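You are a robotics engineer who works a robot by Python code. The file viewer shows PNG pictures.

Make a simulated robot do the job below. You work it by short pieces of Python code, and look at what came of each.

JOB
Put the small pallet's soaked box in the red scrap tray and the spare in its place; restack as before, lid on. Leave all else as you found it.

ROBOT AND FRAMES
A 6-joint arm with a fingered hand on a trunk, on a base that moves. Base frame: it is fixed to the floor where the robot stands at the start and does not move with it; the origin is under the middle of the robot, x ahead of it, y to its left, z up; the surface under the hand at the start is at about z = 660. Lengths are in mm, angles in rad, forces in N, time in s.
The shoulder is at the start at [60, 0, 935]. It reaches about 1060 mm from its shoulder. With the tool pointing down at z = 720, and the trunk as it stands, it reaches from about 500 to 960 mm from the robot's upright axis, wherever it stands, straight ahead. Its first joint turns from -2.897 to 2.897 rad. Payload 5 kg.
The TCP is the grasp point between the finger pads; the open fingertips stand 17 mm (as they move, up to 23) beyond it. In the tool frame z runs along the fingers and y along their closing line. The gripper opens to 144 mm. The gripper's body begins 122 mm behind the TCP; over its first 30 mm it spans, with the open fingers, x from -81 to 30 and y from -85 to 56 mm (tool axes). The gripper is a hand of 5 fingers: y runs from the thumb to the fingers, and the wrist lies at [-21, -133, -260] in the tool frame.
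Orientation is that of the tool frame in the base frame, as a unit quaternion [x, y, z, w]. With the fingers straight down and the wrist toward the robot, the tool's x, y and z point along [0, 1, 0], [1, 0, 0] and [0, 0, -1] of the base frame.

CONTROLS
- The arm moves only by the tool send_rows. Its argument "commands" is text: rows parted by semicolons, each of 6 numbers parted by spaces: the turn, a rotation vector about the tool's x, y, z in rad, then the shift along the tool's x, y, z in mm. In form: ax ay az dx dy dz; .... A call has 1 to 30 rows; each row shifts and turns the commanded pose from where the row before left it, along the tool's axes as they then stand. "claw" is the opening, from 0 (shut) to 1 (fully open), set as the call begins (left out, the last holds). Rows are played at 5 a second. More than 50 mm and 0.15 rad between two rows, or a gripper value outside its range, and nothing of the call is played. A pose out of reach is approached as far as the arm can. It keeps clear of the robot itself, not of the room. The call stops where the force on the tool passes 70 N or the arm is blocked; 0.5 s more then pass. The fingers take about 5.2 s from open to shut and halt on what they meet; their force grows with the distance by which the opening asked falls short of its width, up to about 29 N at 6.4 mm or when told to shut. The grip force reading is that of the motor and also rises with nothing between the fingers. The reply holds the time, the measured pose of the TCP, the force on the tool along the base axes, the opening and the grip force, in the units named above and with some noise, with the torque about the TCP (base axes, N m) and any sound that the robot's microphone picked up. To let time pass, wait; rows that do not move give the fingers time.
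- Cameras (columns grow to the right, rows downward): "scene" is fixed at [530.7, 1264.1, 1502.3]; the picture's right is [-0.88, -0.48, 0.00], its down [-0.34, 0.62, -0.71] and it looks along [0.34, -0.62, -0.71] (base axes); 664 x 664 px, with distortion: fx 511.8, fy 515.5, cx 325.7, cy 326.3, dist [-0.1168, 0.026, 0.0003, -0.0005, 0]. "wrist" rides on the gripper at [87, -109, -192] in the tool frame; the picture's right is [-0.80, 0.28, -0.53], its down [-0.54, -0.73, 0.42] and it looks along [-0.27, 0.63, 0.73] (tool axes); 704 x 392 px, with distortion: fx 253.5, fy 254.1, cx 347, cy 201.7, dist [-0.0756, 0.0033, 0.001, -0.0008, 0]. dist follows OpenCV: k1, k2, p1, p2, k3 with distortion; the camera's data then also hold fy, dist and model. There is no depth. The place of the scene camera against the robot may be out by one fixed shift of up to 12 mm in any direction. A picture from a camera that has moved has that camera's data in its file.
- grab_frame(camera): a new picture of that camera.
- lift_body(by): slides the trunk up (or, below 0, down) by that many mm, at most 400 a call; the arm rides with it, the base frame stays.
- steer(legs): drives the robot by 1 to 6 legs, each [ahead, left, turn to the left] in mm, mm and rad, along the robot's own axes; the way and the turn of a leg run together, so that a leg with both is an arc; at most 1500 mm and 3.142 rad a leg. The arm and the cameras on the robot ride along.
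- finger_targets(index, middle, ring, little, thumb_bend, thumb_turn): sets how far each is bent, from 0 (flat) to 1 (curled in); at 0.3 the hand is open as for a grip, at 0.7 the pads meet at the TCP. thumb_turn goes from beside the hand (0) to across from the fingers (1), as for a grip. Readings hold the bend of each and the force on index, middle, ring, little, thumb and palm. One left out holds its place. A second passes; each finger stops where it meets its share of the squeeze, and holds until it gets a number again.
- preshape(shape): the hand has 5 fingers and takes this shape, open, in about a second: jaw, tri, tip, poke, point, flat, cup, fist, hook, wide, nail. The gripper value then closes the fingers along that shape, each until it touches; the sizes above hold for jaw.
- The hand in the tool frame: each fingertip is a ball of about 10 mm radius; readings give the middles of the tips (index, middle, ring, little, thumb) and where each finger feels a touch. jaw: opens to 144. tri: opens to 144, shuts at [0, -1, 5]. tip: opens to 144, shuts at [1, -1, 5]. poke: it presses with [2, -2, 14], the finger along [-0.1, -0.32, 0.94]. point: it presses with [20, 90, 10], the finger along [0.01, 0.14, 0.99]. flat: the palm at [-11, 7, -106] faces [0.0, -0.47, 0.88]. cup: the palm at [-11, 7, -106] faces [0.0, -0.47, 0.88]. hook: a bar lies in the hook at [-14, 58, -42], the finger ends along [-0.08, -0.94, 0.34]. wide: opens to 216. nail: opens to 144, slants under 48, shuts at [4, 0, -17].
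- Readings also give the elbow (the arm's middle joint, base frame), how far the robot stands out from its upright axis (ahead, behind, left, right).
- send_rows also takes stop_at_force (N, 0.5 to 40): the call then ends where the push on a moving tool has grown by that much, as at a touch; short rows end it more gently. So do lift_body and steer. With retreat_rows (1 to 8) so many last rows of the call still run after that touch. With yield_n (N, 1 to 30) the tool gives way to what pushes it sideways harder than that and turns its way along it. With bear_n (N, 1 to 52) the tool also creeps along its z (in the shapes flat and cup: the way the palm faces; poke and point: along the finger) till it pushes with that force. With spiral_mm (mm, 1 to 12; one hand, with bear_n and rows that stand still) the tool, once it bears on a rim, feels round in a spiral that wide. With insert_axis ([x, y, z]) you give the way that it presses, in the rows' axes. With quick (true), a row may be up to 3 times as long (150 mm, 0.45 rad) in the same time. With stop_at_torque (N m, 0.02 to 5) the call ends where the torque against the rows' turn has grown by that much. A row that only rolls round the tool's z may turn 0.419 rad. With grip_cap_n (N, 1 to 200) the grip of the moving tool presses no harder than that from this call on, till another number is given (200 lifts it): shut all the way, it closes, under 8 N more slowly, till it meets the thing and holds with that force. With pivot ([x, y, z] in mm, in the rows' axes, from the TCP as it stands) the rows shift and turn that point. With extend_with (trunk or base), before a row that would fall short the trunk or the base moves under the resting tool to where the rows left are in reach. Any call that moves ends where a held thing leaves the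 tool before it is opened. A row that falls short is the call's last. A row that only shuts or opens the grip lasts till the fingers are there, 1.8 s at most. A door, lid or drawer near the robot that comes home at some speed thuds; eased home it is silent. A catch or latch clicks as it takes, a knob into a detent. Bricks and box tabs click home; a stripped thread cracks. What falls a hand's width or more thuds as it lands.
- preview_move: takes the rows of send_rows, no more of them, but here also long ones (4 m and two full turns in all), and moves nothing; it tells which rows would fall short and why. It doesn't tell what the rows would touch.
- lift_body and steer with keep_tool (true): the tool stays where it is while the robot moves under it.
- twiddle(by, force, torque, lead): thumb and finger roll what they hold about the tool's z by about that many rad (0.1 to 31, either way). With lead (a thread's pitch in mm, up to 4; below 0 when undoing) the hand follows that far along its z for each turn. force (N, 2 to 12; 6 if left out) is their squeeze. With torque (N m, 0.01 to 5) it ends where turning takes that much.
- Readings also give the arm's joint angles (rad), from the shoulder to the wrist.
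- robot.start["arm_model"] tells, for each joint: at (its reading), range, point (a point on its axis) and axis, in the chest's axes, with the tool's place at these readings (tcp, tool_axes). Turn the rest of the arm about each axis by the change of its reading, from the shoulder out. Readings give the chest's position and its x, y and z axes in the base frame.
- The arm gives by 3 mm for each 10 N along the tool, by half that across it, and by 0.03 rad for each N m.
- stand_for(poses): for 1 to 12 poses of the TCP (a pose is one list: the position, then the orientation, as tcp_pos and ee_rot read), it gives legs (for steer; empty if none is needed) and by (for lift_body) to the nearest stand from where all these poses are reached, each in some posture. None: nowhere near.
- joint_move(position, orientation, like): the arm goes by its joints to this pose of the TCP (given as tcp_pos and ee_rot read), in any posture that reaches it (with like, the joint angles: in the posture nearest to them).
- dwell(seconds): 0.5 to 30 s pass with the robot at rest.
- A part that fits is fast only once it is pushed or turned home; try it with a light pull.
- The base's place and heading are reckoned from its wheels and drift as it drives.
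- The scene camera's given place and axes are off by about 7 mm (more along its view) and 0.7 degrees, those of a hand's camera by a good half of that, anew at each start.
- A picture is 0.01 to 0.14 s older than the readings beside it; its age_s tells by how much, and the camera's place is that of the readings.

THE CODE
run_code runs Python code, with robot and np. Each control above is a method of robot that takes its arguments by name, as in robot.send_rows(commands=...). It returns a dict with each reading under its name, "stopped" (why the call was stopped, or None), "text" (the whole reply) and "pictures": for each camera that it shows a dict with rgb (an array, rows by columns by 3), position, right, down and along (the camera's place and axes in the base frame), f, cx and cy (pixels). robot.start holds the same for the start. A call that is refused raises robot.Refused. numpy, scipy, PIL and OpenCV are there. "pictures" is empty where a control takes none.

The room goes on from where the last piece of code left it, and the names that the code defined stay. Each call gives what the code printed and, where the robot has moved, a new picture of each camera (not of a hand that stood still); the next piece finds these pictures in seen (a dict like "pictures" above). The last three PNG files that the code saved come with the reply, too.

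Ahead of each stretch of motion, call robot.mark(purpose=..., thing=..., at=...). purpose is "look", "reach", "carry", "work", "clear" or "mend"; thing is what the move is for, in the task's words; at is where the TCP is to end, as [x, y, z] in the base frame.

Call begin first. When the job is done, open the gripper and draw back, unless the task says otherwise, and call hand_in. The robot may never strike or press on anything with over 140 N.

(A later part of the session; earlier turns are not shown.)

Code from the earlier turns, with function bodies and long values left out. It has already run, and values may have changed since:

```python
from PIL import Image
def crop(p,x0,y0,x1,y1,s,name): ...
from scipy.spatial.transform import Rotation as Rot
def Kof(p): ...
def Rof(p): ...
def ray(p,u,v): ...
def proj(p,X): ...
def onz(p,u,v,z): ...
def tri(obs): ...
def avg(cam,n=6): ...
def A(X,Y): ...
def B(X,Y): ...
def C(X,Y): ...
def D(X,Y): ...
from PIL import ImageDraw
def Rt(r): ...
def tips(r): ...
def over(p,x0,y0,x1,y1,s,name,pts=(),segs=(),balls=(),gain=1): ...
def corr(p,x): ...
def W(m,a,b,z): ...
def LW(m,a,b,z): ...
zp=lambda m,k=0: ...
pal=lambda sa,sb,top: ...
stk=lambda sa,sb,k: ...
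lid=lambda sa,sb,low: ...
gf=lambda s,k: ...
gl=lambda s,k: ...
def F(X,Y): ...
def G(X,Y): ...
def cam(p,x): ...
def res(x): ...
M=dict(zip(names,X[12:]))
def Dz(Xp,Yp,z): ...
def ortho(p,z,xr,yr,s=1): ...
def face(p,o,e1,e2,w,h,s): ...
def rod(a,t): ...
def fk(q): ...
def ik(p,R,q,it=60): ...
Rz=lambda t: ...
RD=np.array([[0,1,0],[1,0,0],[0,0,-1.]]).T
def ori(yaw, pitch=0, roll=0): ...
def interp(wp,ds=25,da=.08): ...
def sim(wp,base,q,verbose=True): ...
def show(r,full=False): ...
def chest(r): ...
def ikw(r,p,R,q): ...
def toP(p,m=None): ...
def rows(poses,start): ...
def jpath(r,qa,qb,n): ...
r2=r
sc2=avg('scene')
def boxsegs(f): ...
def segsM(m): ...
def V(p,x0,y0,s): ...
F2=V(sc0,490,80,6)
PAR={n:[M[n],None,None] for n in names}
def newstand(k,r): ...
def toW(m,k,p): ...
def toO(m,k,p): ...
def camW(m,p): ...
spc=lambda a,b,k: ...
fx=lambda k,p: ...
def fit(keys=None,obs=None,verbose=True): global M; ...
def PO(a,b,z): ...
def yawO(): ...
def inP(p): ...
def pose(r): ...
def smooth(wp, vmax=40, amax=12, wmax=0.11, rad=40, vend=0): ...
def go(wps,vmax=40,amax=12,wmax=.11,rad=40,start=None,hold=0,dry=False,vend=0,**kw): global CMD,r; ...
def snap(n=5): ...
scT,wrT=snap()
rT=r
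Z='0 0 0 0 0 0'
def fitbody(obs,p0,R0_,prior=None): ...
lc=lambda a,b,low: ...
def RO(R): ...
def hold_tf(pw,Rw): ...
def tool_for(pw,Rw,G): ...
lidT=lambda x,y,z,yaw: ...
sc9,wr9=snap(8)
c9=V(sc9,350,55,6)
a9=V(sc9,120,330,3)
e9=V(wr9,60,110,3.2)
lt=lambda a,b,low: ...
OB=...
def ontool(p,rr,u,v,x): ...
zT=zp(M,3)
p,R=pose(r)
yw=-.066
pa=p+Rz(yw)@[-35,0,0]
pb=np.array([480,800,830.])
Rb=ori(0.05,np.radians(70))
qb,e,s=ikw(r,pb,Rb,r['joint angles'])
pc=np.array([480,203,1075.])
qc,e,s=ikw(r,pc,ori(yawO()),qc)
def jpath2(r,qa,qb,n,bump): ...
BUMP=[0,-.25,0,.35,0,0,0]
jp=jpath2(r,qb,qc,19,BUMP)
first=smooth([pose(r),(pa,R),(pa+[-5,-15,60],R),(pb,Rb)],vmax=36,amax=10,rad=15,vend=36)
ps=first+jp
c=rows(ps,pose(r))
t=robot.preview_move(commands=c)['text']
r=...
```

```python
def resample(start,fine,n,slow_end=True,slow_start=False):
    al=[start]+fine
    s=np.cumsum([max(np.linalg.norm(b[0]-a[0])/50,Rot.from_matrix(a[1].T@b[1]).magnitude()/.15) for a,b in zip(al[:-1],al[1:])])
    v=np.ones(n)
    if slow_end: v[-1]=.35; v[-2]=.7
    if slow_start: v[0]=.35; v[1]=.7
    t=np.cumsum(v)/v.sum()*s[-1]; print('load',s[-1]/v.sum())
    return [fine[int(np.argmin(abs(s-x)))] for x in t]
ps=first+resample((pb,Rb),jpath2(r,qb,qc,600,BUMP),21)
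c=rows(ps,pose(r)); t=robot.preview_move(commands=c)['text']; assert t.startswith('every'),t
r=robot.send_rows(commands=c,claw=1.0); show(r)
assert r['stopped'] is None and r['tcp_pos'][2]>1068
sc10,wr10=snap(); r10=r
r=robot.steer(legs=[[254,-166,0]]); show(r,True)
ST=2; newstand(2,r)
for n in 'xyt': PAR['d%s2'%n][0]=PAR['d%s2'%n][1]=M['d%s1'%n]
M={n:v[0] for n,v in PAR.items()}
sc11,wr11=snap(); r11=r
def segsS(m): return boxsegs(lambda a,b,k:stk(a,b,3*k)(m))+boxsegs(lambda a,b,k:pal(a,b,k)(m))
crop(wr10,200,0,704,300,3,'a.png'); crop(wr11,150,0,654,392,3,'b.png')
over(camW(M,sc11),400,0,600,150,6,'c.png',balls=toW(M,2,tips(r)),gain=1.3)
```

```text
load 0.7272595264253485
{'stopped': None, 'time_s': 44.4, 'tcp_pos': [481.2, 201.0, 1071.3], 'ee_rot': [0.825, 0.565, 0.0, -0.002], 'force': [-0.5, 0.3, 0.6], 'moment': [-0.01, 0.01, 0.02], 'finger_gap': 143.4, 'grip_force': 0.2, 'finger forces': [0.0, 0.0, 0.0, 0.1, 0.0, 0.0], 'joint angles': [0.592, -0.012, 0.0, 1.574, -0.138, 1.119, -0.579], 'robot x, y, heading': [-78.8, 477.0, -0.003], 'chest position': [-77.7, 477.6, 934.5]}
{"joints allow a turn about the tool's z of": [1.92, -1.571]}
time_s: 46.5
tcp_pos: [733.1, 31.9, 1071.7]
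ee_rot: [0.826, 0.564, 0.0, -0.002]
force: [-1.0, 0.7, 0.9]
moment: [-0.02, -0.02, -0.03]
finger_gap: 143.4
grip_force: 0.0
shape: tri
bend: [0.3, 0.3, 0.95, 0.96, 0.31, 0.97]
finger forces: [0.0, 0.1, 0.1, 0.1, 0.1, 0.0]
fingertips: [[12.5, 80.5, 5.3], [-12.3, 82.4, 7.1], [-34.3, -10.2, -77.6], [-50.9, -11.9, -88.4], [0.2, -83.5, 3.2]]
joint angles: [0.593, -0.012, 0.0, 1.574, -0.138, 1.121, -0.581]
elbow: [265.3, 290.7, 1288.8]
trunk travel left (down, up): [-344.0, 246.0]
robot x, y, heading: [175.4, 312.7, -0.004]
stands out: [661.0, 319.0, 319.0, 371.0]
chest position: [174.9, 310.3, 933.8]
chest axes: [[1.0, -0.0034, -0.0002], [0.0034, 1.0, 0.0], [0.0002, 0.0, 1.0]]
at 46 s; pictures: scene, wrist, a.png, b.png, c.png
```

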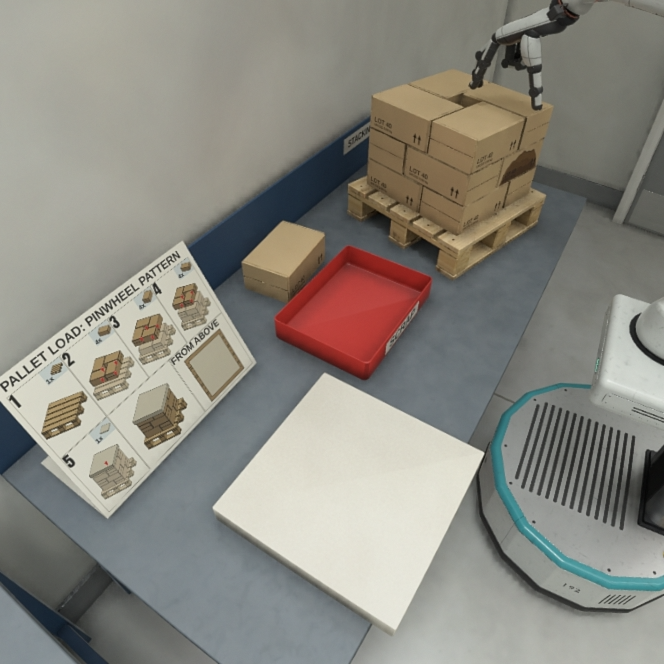

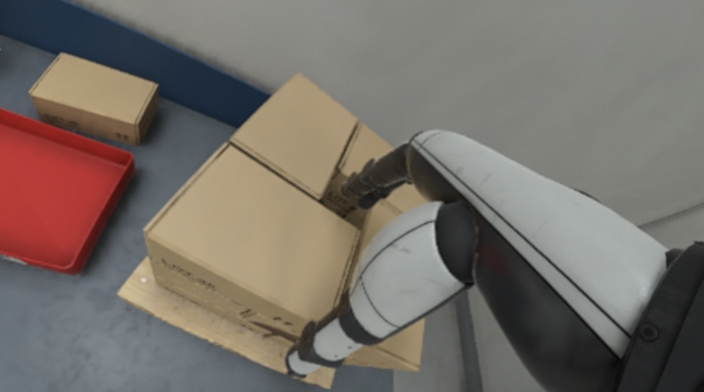

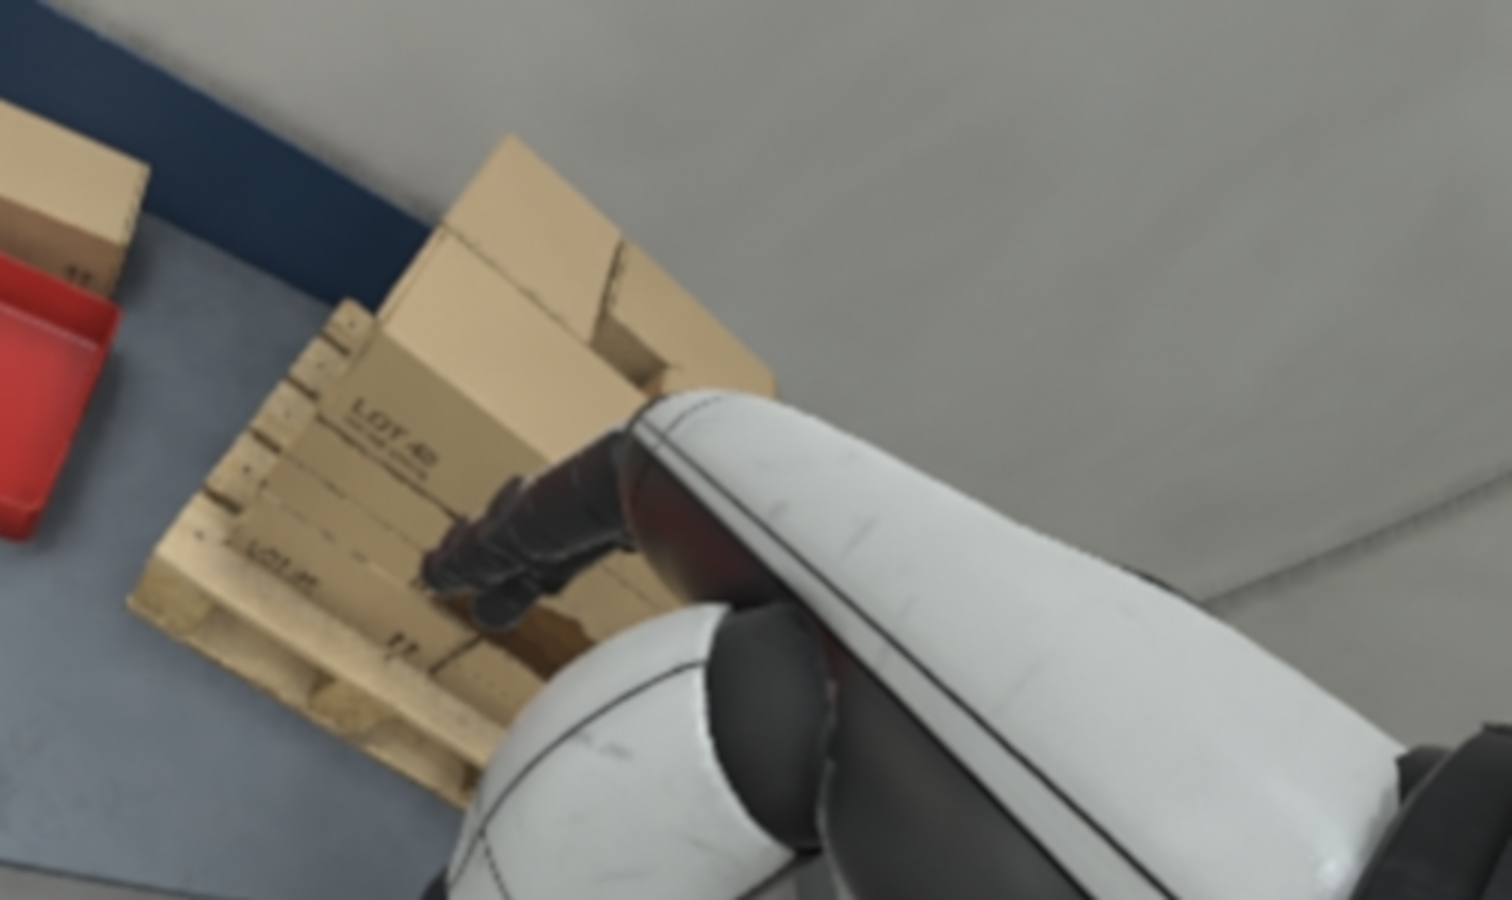

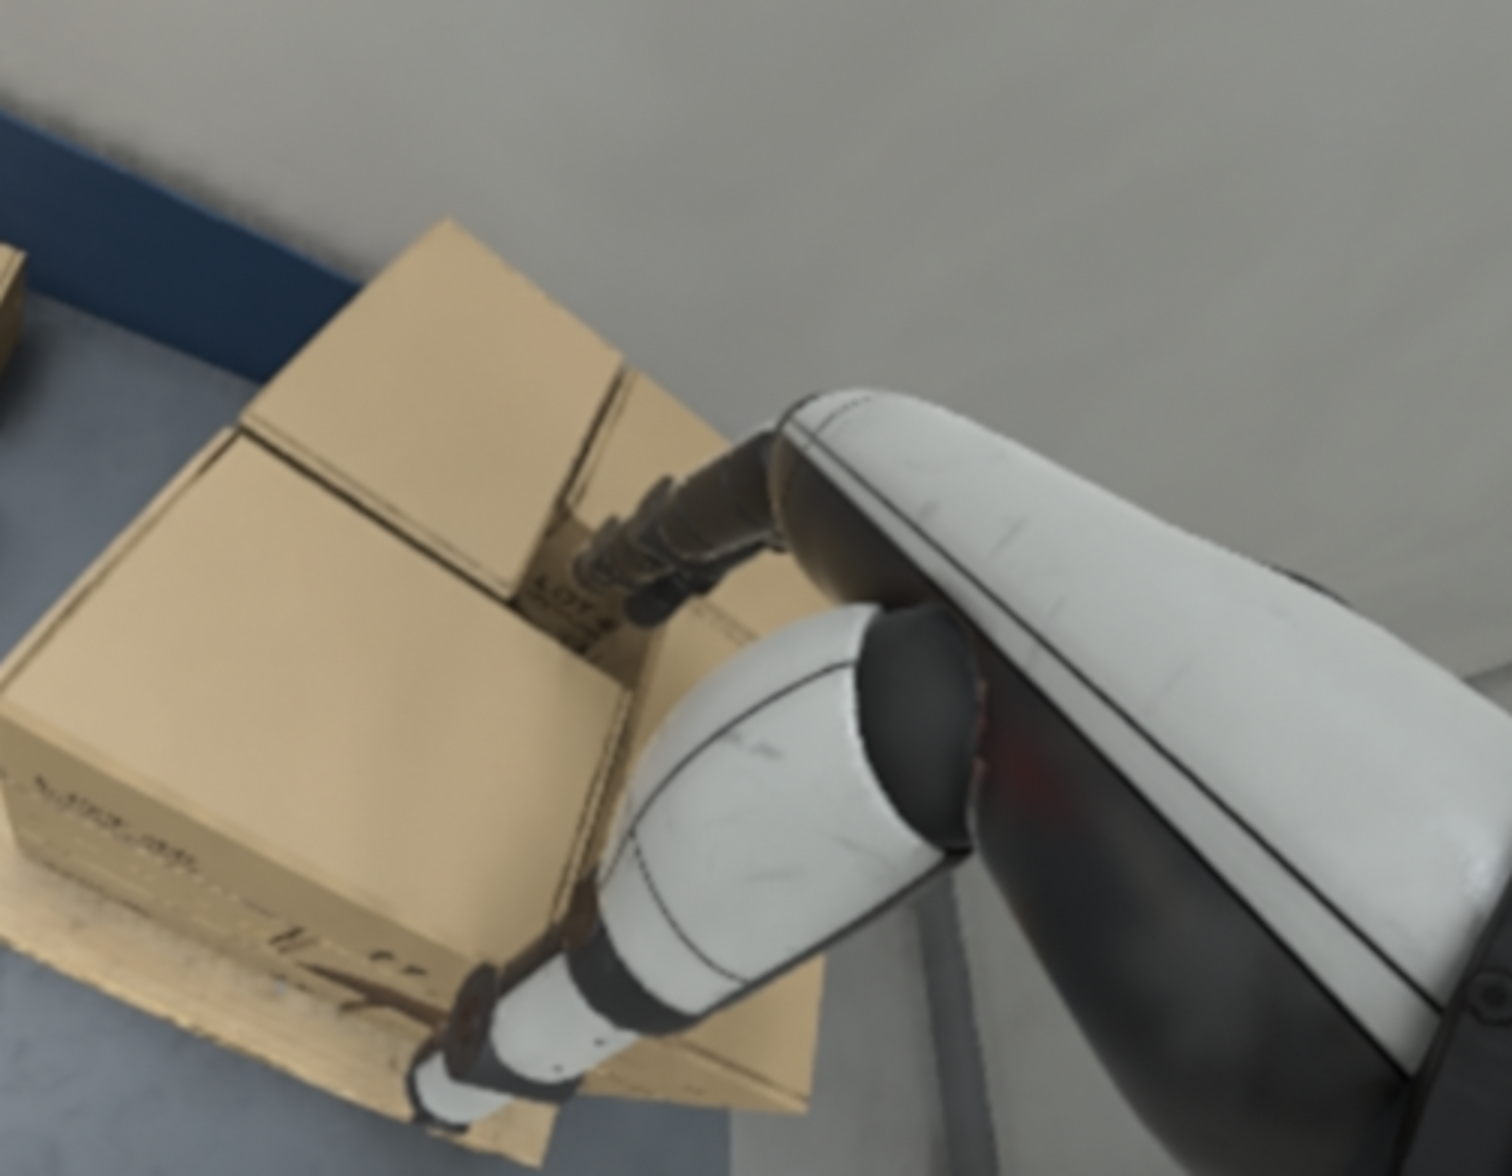

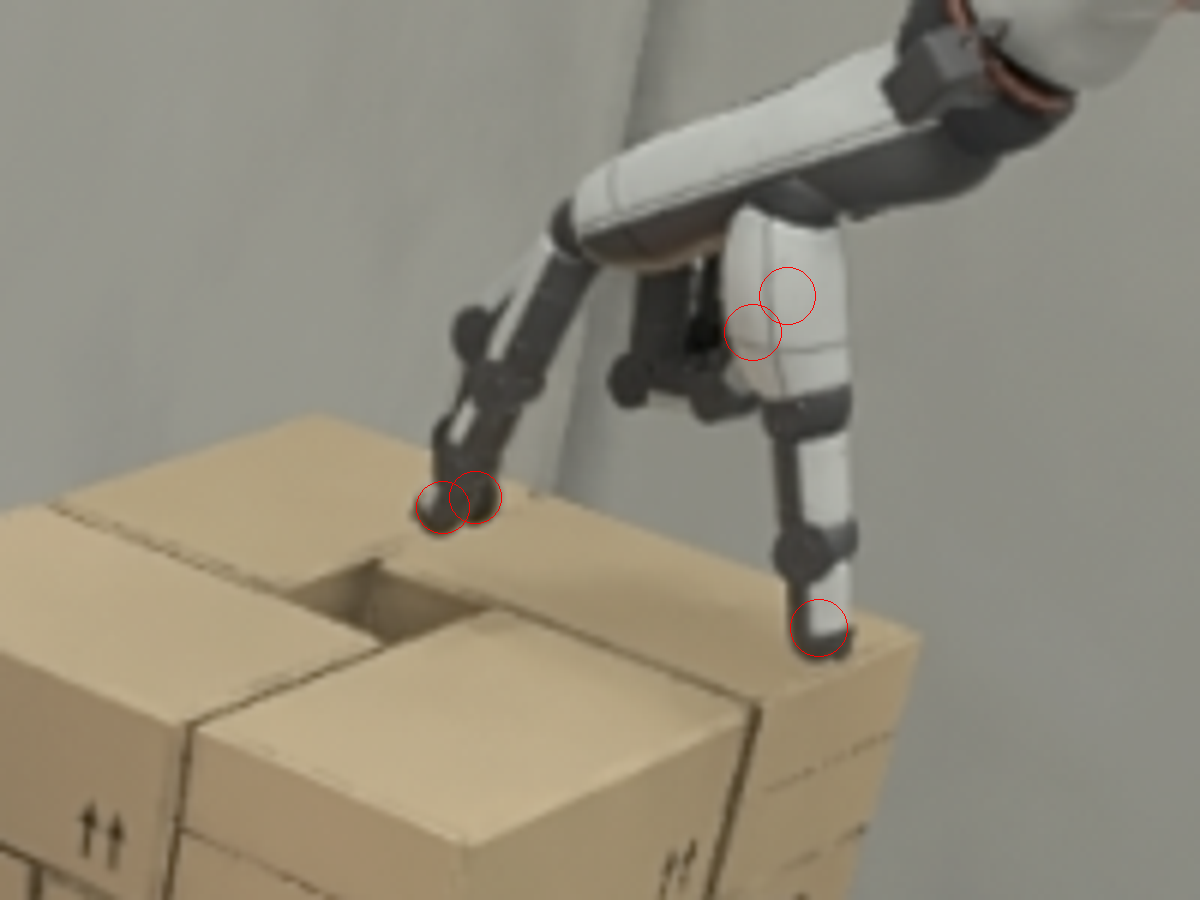

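```python
crop(wr11,0,30,200,330,4.5,'a.png'); crop(wr11,200,50,440,290,5,'b.png')
```

```text
at 46 s; pictures: a.png, b.png
```

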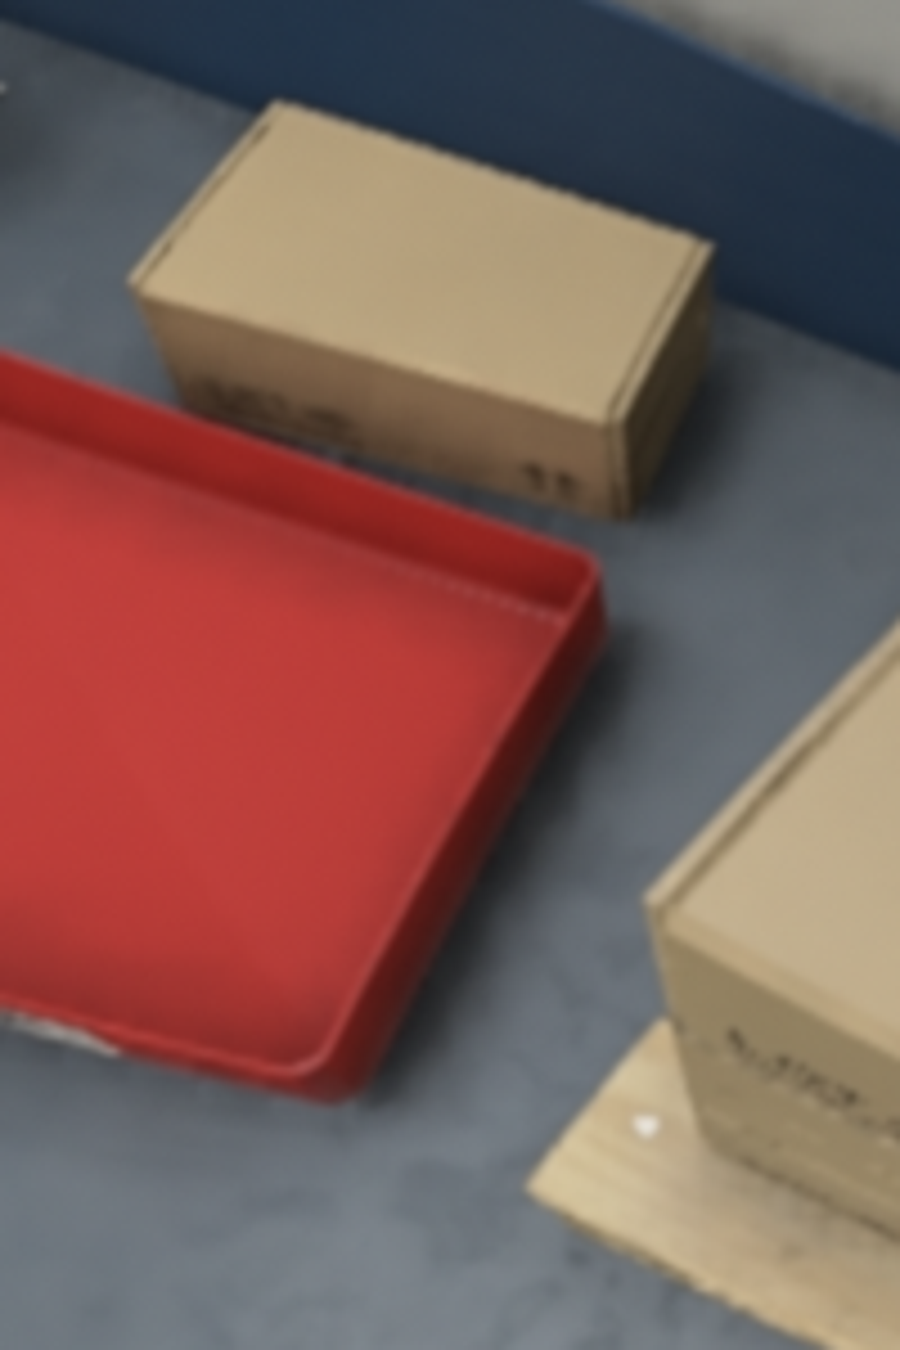

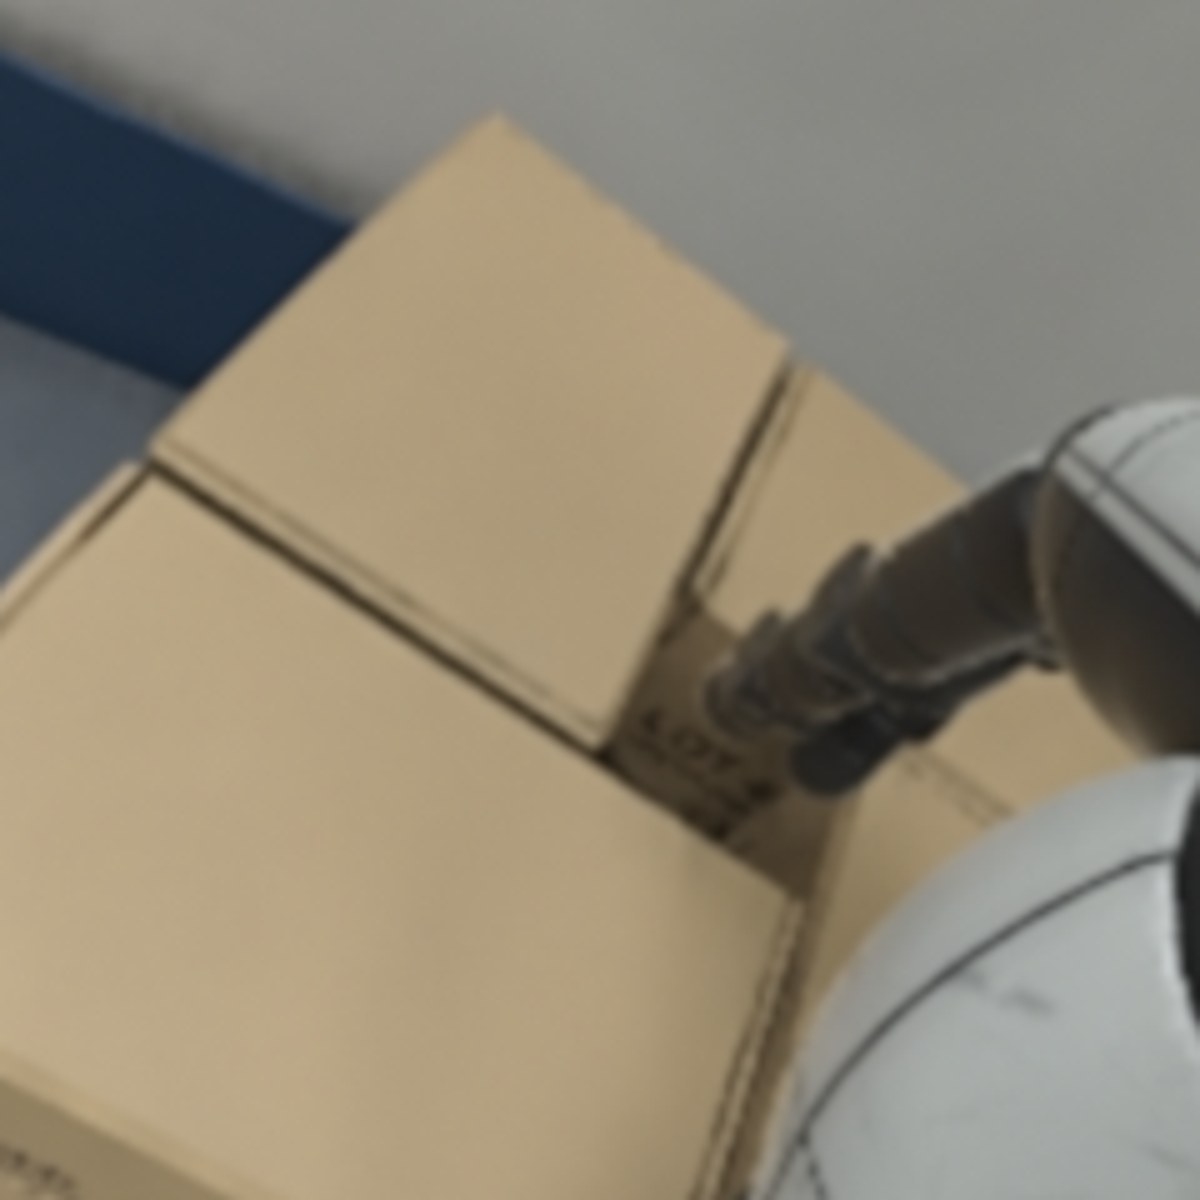

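```python
g1=V(wr11,0,30,4.5); g2=V(wr11,200,50,5); g3=V(wr11,150,0,3); g0=V(wr10,200,0,3); f11=V(sc11,400,0,6)
pt=lambda fa,fb,k:(lambda m:W(m,fa(m),fb(m),zp(m,k)))
inn=lambda m:m['Sh']-m['BW']; end=lambda m:m['BL']-m['Sh']; neg=lambda f:(lambda m:-f(m)); sh=lambda m:m['Sh']
NEW=[(spc(-1,1,1),g1(128,284)),(spc(1,1,1),g1(276,97)),(spc(1,-1,1),g1(718,244)),(spc(-1,-1,1),g1(626,427)),(spc(-1,-1,0),g1(634,522)),(pal(-1,1,1),g1(526,1188)),(stk(-1,1,3),g1(643,903)),(stk(-1,1,0),g1(712,1153)),
(stk(1,1,3),g2(497,108)),(pt(sh,inn,3),g2(792,347)),(pt(neg(end),inn,3),g2(600,752)),(pt(neg(end),sh,3),g2(146,447)),(pt(neg(inn),neg(end),3),g2(806,902)),(pt(inn,end,3),g2(692,590)),(stk(-1,-1,3),g3(809,1108)),(pal(-1,-1,1),g3(542,1167)),
(stk(1,1,3),g0(511,132)),(stk(-1,1,3),g0(376,322)),(pal(-1,1,1),g0(154,549)),(pal(-1,1,0),g0(125,604)),(pal(1,1,1),g0(346,296)),(stk(1,-1,3),g0(777,375)),(spc(1,-1,1),g0(152,167)),(spc(-1,-1,1),g0(128,247)),(gl(-1,3),g0(441,225)),(stk(-1,1,2),g0(314,413))]
OB+=[(f,o,1.) for f,o in NEW]+[(fx(2,tips(r11)[0]),f11(439,510),.9),(fx(2,tips(r11)[4]),f11(819,630),.9)]
for o_ in OB[:]:
    pass
fit(verbose=False); print({k:round(float(v),3) for k,v in M.items()})
print(np.array([proj(camW(M,o[0]),f(M))[0]-o[1:] for f,o in NEW]).ravel())
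def axes():
    ea=Rz(M['th'])@[1,0,0]; return ea,np.array([-ea[1],ea[0],0])
def rect(a,b,la,lb): return [(a-la/2,b-lb/2),(a-la/2,b+lb/2),(a+la/2,b+lb/2),(a+la/2,b-lb/2)]
def layer(k):
    u=M['Sh']-M['BW']/2; v=(M['Sh']-M['BL']/2)*(1 if k%2 else -1); w,l=M['BW'],M['BL']
    return [rect(-u,v,w,l),rect(-v,-u,l,w),rect(u,-v,w,l),rect(v,u,l,w)]
def topview(p,k,name,z=None,s=2.2,half=230):
    ea,eb=axes(); z=z or zp(M,k)
    im=Image.fromarray(face(camW(M,p),W(M,half,half,z),-eb,-ea,2*half,2*half,s)); d=ImageDraw.Draw(im)
    for rc in layer(k):
        q=[((half-b)*s,(half-a)*s) for a,b in rc]
        for i in range(4):
            for j in(-1,1):
                a_=np.array(q[i]);b_=np.array(q[(i+j)%4]); d.line([tuple(a_),tuple(a_+(b_-a_)*.2)],fill=(0,255,255))
    im.save(name)
topview(wr11,3,'a.png'); topview(sc9,3,'b.png')
print(inP(r['tcp_pos']),zp(M,3),yawO(),Rot.from_matrix(Rt(r)@RD.T).as_rotvec().round(4).tolist())
```

```text
{'cx': 840.972, 'cy': -10.072, 'th': -0.358, 'zt': 661.012, 'hp': 100.827, 'Pa': 199.215, 'Pb': 198.984, 'Sh': 161.43, 'H': 84.009, 'Lh': 170.802, 'zl': 1018.223, 'hs': 42.955, 'g': 33.517, 'lx': -0.219, 'ly': -0.609, 'lth': 0.002, 'px': -0.151, 'py': 0.539, 's0': -4.242, 'w0': 4.892, 's1': -0.532, 'w1': -0.72, 's2': -2.398, 'w2': 5.176, 's3': 0.008, 'w3': 0.004, 's4': 0.001, 'w4': -0.008, 's5': 0.002, 'w5': -0.002, 'dx1': -1.516, 'dy1': 1.081, 'dt1': 0.011, 'spx': 1109.534, 'spy': 424.424, 'spt': 0.039, 'BL': 193.671, 'BW': 126.298, 'tx': 692.551, 'ty': 877.312, 'tt': -0.072, 'dx2': -2.444, 'dy2': 0.406, 'dt2': 0.015}
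[ 0.6  0.6  0.9  1.3 -0.9 -0.1 -0.6 -0.8  0.2  1.8 -0.2 -0.5  0.6  0.2 -1.6 -2.9 -1.3  0.8  0.6  0.6  0.   0.3 -0.2  1.   0.3 -0.3 -0.1 -0.6 -0.4
  0.1  0.4 -0.5 -0.1  0.   1.  -0.6  0.7  0.9  0.2  1.6  1.3  0.   0.3  0.4 -0.4 -0.3  0.6 -1.   1.3  0.1 -0.1  0.4]
[-117.2   10.5 1071.7] 1013.8673452372454 -0.37336473269920495 [0.0028, 0.0028, -0.3726]
at 46 s; pictures: a.png, b.png
```

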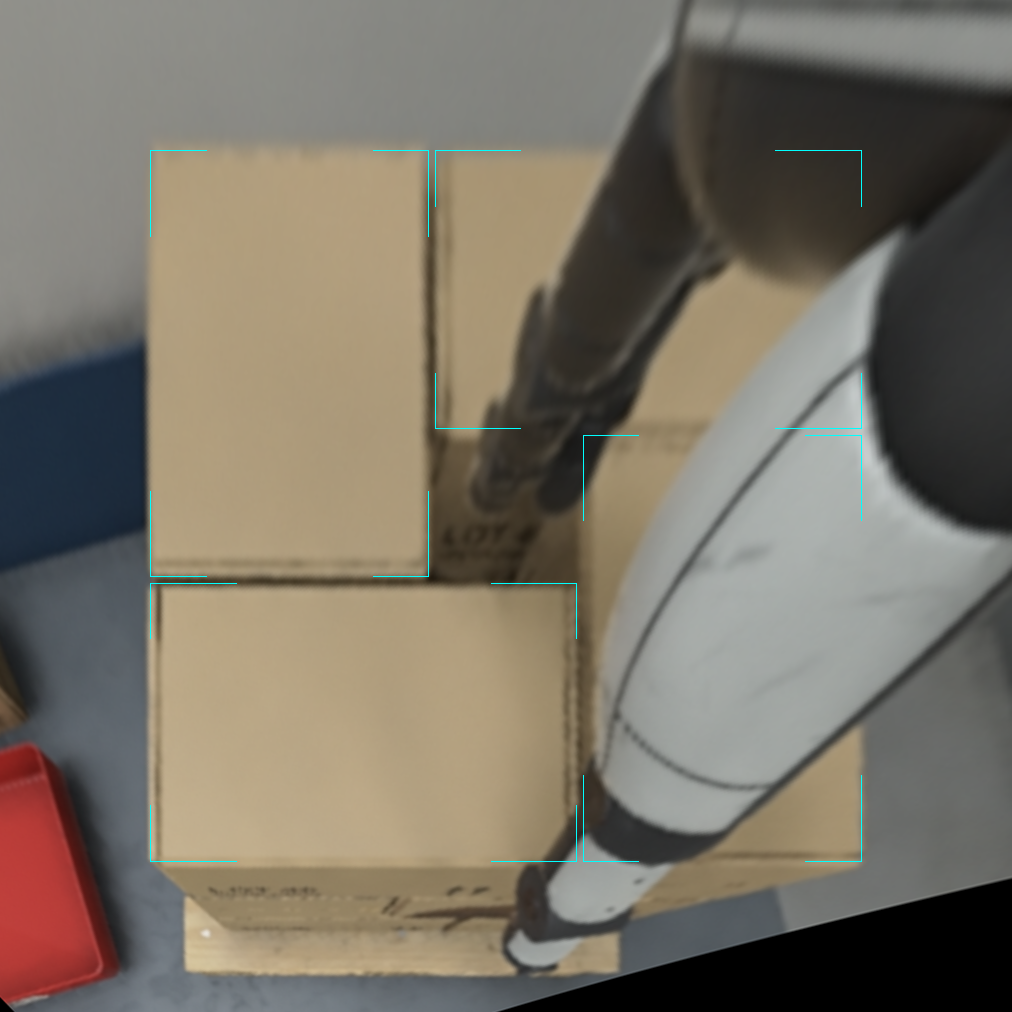

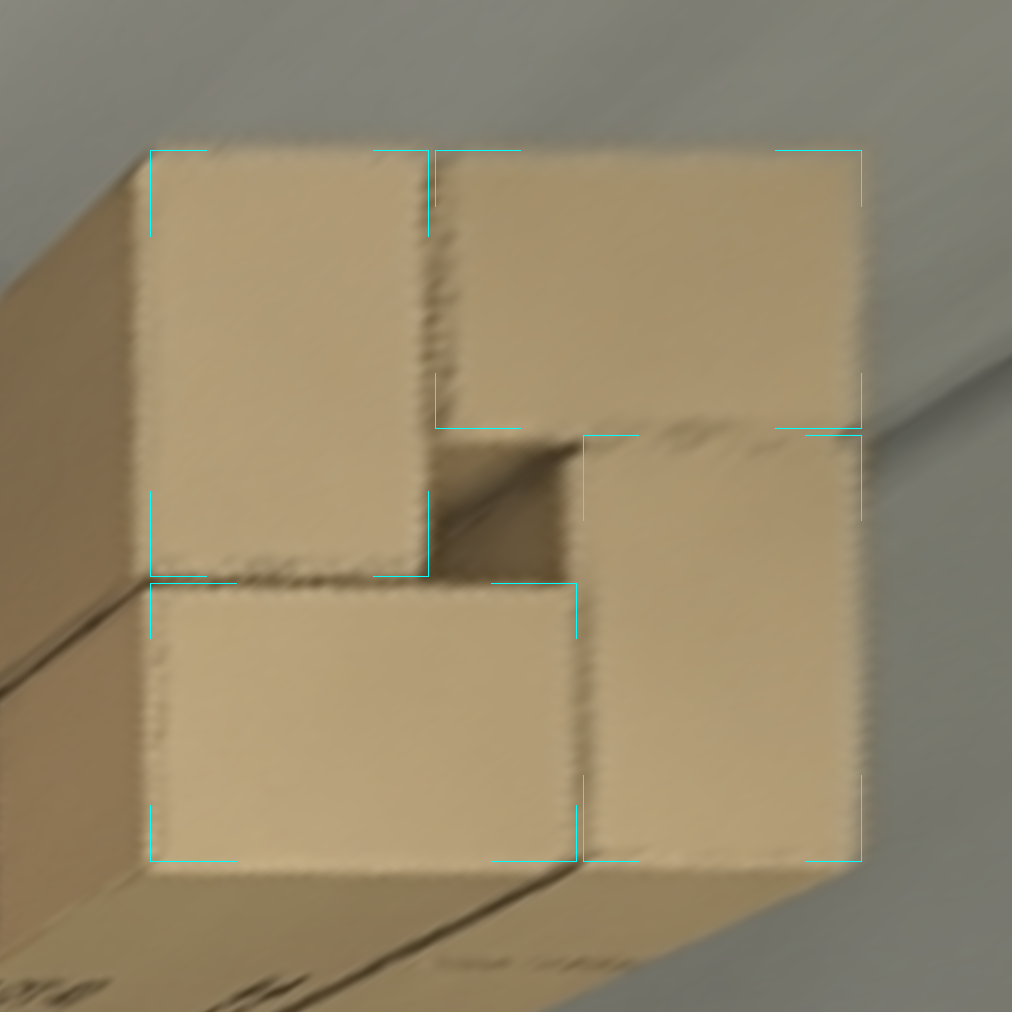

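```python
RB=ori(yawO()); z3=zp(M,3); z2=zp(M,2)
go([(PO(-92.5,7,z3+22),RB),(PO(-92.5,7,z3+12),RB)],vmax=14,amax=6,rad=10,vend=3)
print(inP(tips(r)))
go([(PO(-92.5,7,z3-13),RB)],vmax=5,amax=4,stop_at_force=3)
print(inP(tips(r)))
if r['stopped'] is None:
    r=robot.send_rows(commands=';'.join([Z]*3),claw=0); show(r,True); print(inP(tips(r)))
sc12,wr12=snap(); r12=r
over(camW(M,sc12),400,20,600,170,6,'c.png',balls=toW(M,2,tips(r)),gain=1.3); topview(wr12,3,'a.png')
```

```text
6 rows; stopped None err [-0.3  0.7 -1.2] F [-0.5, 0.9, 0.1] M [0.03, -0.01, 0.01] gap 143.4 ff [0.1, 0.1, 0.1, 0.0, 0.0, 0.0] {}
[[ -12.6   20.1 1019.2]
 [ -10.7   -4.7 1017.3]
 [-103.   -27.  1102.3]
 [-104.6  -43.6 1113. ]
 [-176.6    7.7 1021.8]]
6 rows; stopped None err [-0.  -0.7  1.1] F [-0.8, 0.2, 1.6] M [0.01, 0.1, -0.04] gap 143.4 ff [0.0, 0.0, 0.0, 0.0, 2.1, 0.0] {'touch': [None, None, None, None, [0.5, -69.5, -11.6]]}
[[ -11.8   19.1  996.6]
 [  -9.8   -5.7  994.9]
 [-102.3  -27.7 1079.8]
 [-103.9  -44.2 1090.6]
 [-177.4    5.7  999.9]]
time_s: 51.9
tcp_pos: [753.4, 19.5, 1000.7]
ee_rot: [0.824, 0.566, -0.001, 0.002]
force: [-3.4, -0.3, 1.1]
mean force: [-1.77, 0.44, 1.05]
moment: [-0.01, -0.1, 0.13]
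finger_gap: 129.2
grip_force: 28.7
shape: tri
bend: [0.34, 0.38, 1.0, 1.0, 0.34, 0.98]
finger forces: [12.4, 14.6, 0.1, 0.1, 30.9, 0.0]
fingertips: [[11.5, 73.6, 7.3], [-11.8, 68.2, 5.8], [-34.8, -9.3, -90.0], [-52.3, -8.1, -97.9], [0.2, -75.6, 3.8]]
touch: [[12.8, 60.9, -12.9], [-12.6, 61.6, 5.6], -, -, [0.5, -65.4, -13.9]]
joint angles: [0.59, 0.049, 0.0, 1.677, -0.051, 0.916, -0.559]
elbow: [279.9, 279.0, 1289.3]
joints allow a turn about the tool's z of: [2.094, -1.745]
trunk travel left (down, up): [-344.0, 246.0]
robot x, y, heading: [175.5, 312.7, -0.004]
stands out: [679.0, 319.0, 319.0, 383.0]
chest position: [175.1, 310.1, 933.8]
chest axes: [[1.0, -0.0034, -0.0004], [0.0034, 1.0, 0.0002], [0.0004, -0.0002, 1.0]]
[[ -20.2   18.3  993.5]
 [ -25.5   -5.   995.1]
 [-103.1  -28.1 1090.8]
 [-101.8  -45.6 1098.8]
 [-169.4    6.1  996.7]]
at 52 s; pictures: scene, wrist, c.png, a.png
```

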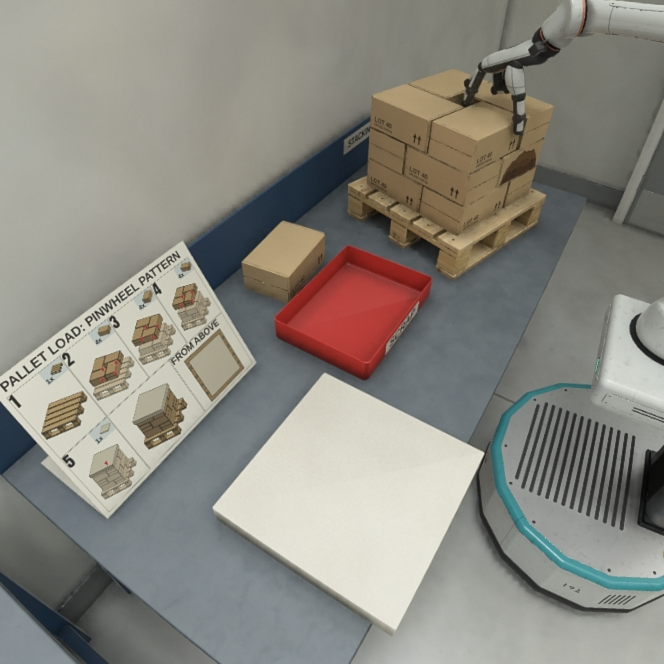

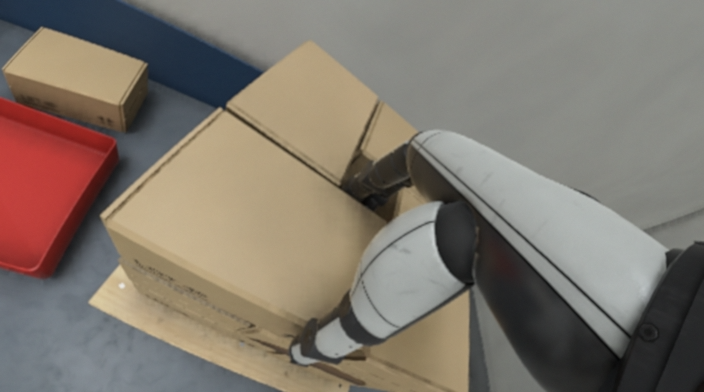

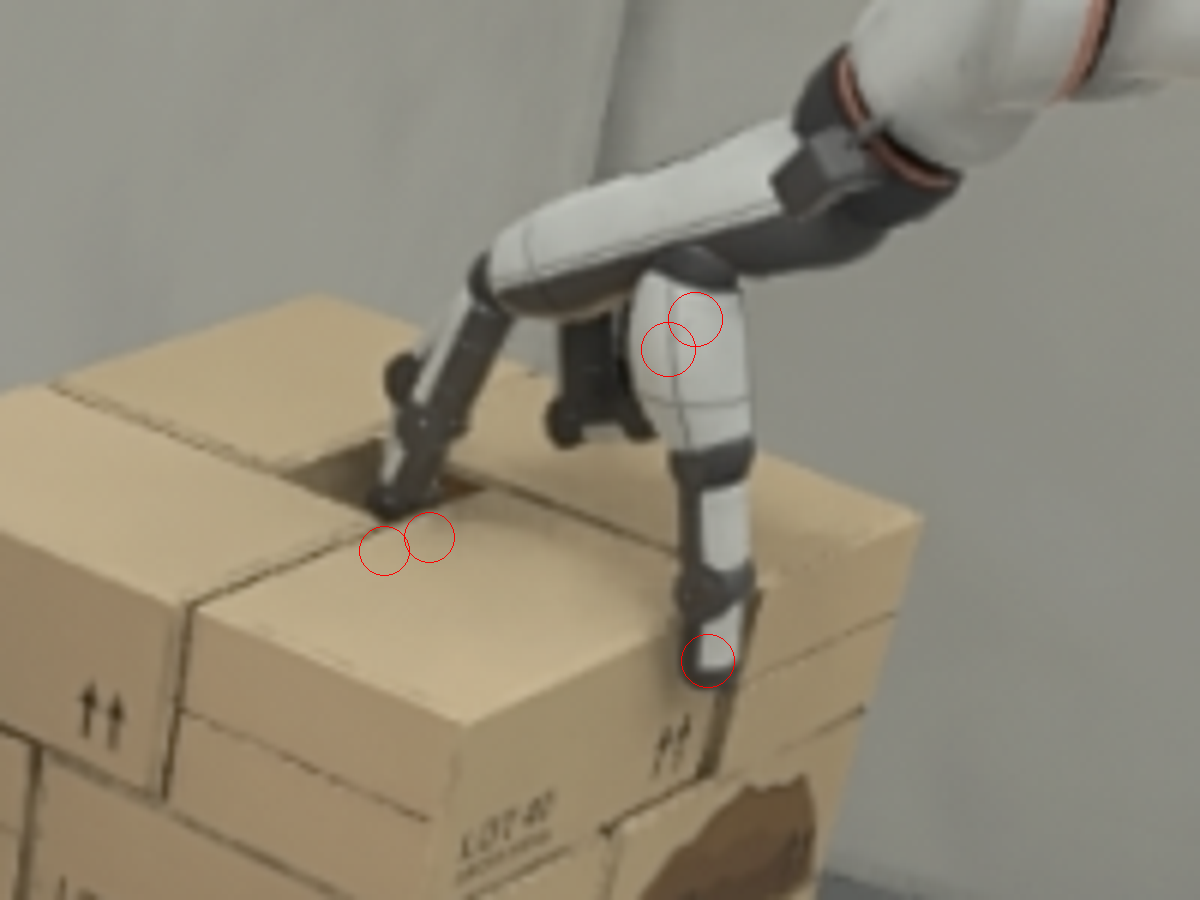

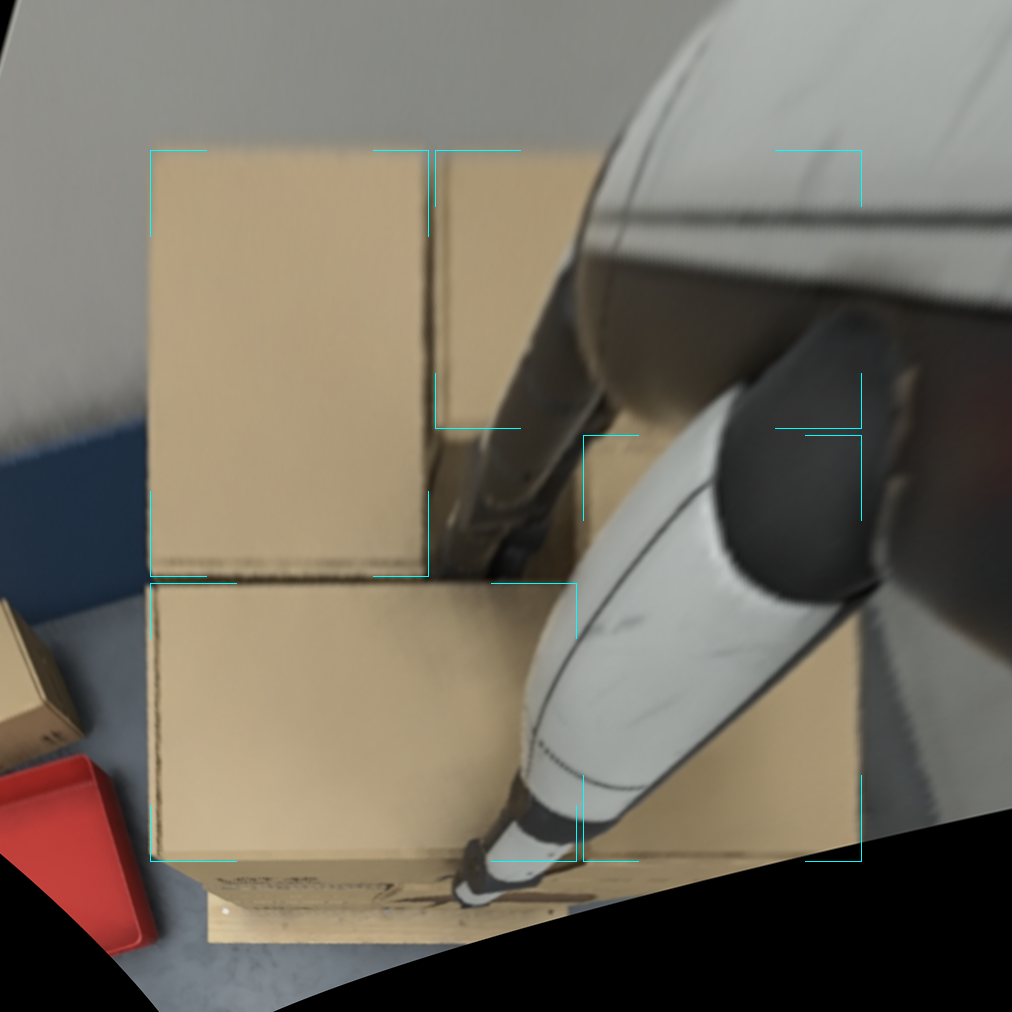

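```python
pF0,RF0=pose(r); eaO=Rz(yawO())@[1,0,0]; ebO=Rz(yawO())@[0,1,0]
robot.mark(purpose='work',thing='top front box',at=(pF0-37*eaO).tolist())
go([(pF0-8*eaO+.5*ebO+[0,0,1.5],RB),(pF0-37.5*eaO+1*ebO+[0,0,2],RB)],vmax=6,amax=2.5,rad=4,hold=4); show(r,True)
sc13,wr13=snap(); r13=r
over(camW(M,sc13),380,20,600,220,5,'c.png',gain=1.3); topview(wr13,3,'a.png')
```

```text
13 rows; stopped None err [ 2.9 -0.4 -0.6] F [2.5, 0.0, -3.3] M [-0.07, -0.19, -0.26] gap 130.0 ff [12.4, 18.4, 0.1, 0.0, 29.4, 0.0] {'mean force': [2.45, -0.08, -2.94], 'touch': [[14.5, 63.4, -12.3], [-12.6, 63.6, 6.3], None, None, [1.5, -63.7, -12.9]]}
time_s: 54.6
tcp_pos: [721.7, 33.7, 1002.1]
ee_rot: [0.829, 0.56, 0.002, 0.004]
force: [2.5, 0.0, -3.3]
mean force: [2.45, -0.08, -2.94]
moment: [-0.07, -0.19, -0.26]
finger_gap: 130.0
grip_force: 28.8
shape: tri
bend: [0.34, 0.37, 1.0, 1.0, 0.34, 0.98]
finger forces: [12.4, 18.4, 0.1, 0.0, 29.4, 0.0]
fingertips: [[11.5, 73.6, 7.3], [-12.2, 69.1, 6.0], [-36.2, -6.3, -93.1], [-52.8, -8.5, -100.7], [-0.1, -73.9, 5.2]]
touch: [[14.5, 63.4, -12.3], [-12.6, 63.6, 6.3], -, -, [1.5, -63.7, -12.9]]
joint angles: [0.604, -0.058, 0.0, 1.792, -0.044, 0.899, -0.555]
elbow: [251.5, 300.0, 1291.7]
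joints allow a turn about the tool's z of: [2.269, -1.745]
trunk travel left (down, up): [-344.0, 246.0]
robot x, y, heading: [175.5, 312.7, -0.004]
stands out: [645.0, 319.0, 319.0, 369.0]
chest position: [173.5, 310.9, 935.6]
chest axes: [[1.0, -0.0034, -0.0009], [0.0034, 1.0, 0.0003], [0.0009, -0.0003, 1.0]]
at 55 s; pictures: scene, wrist, c.png, a.png
```

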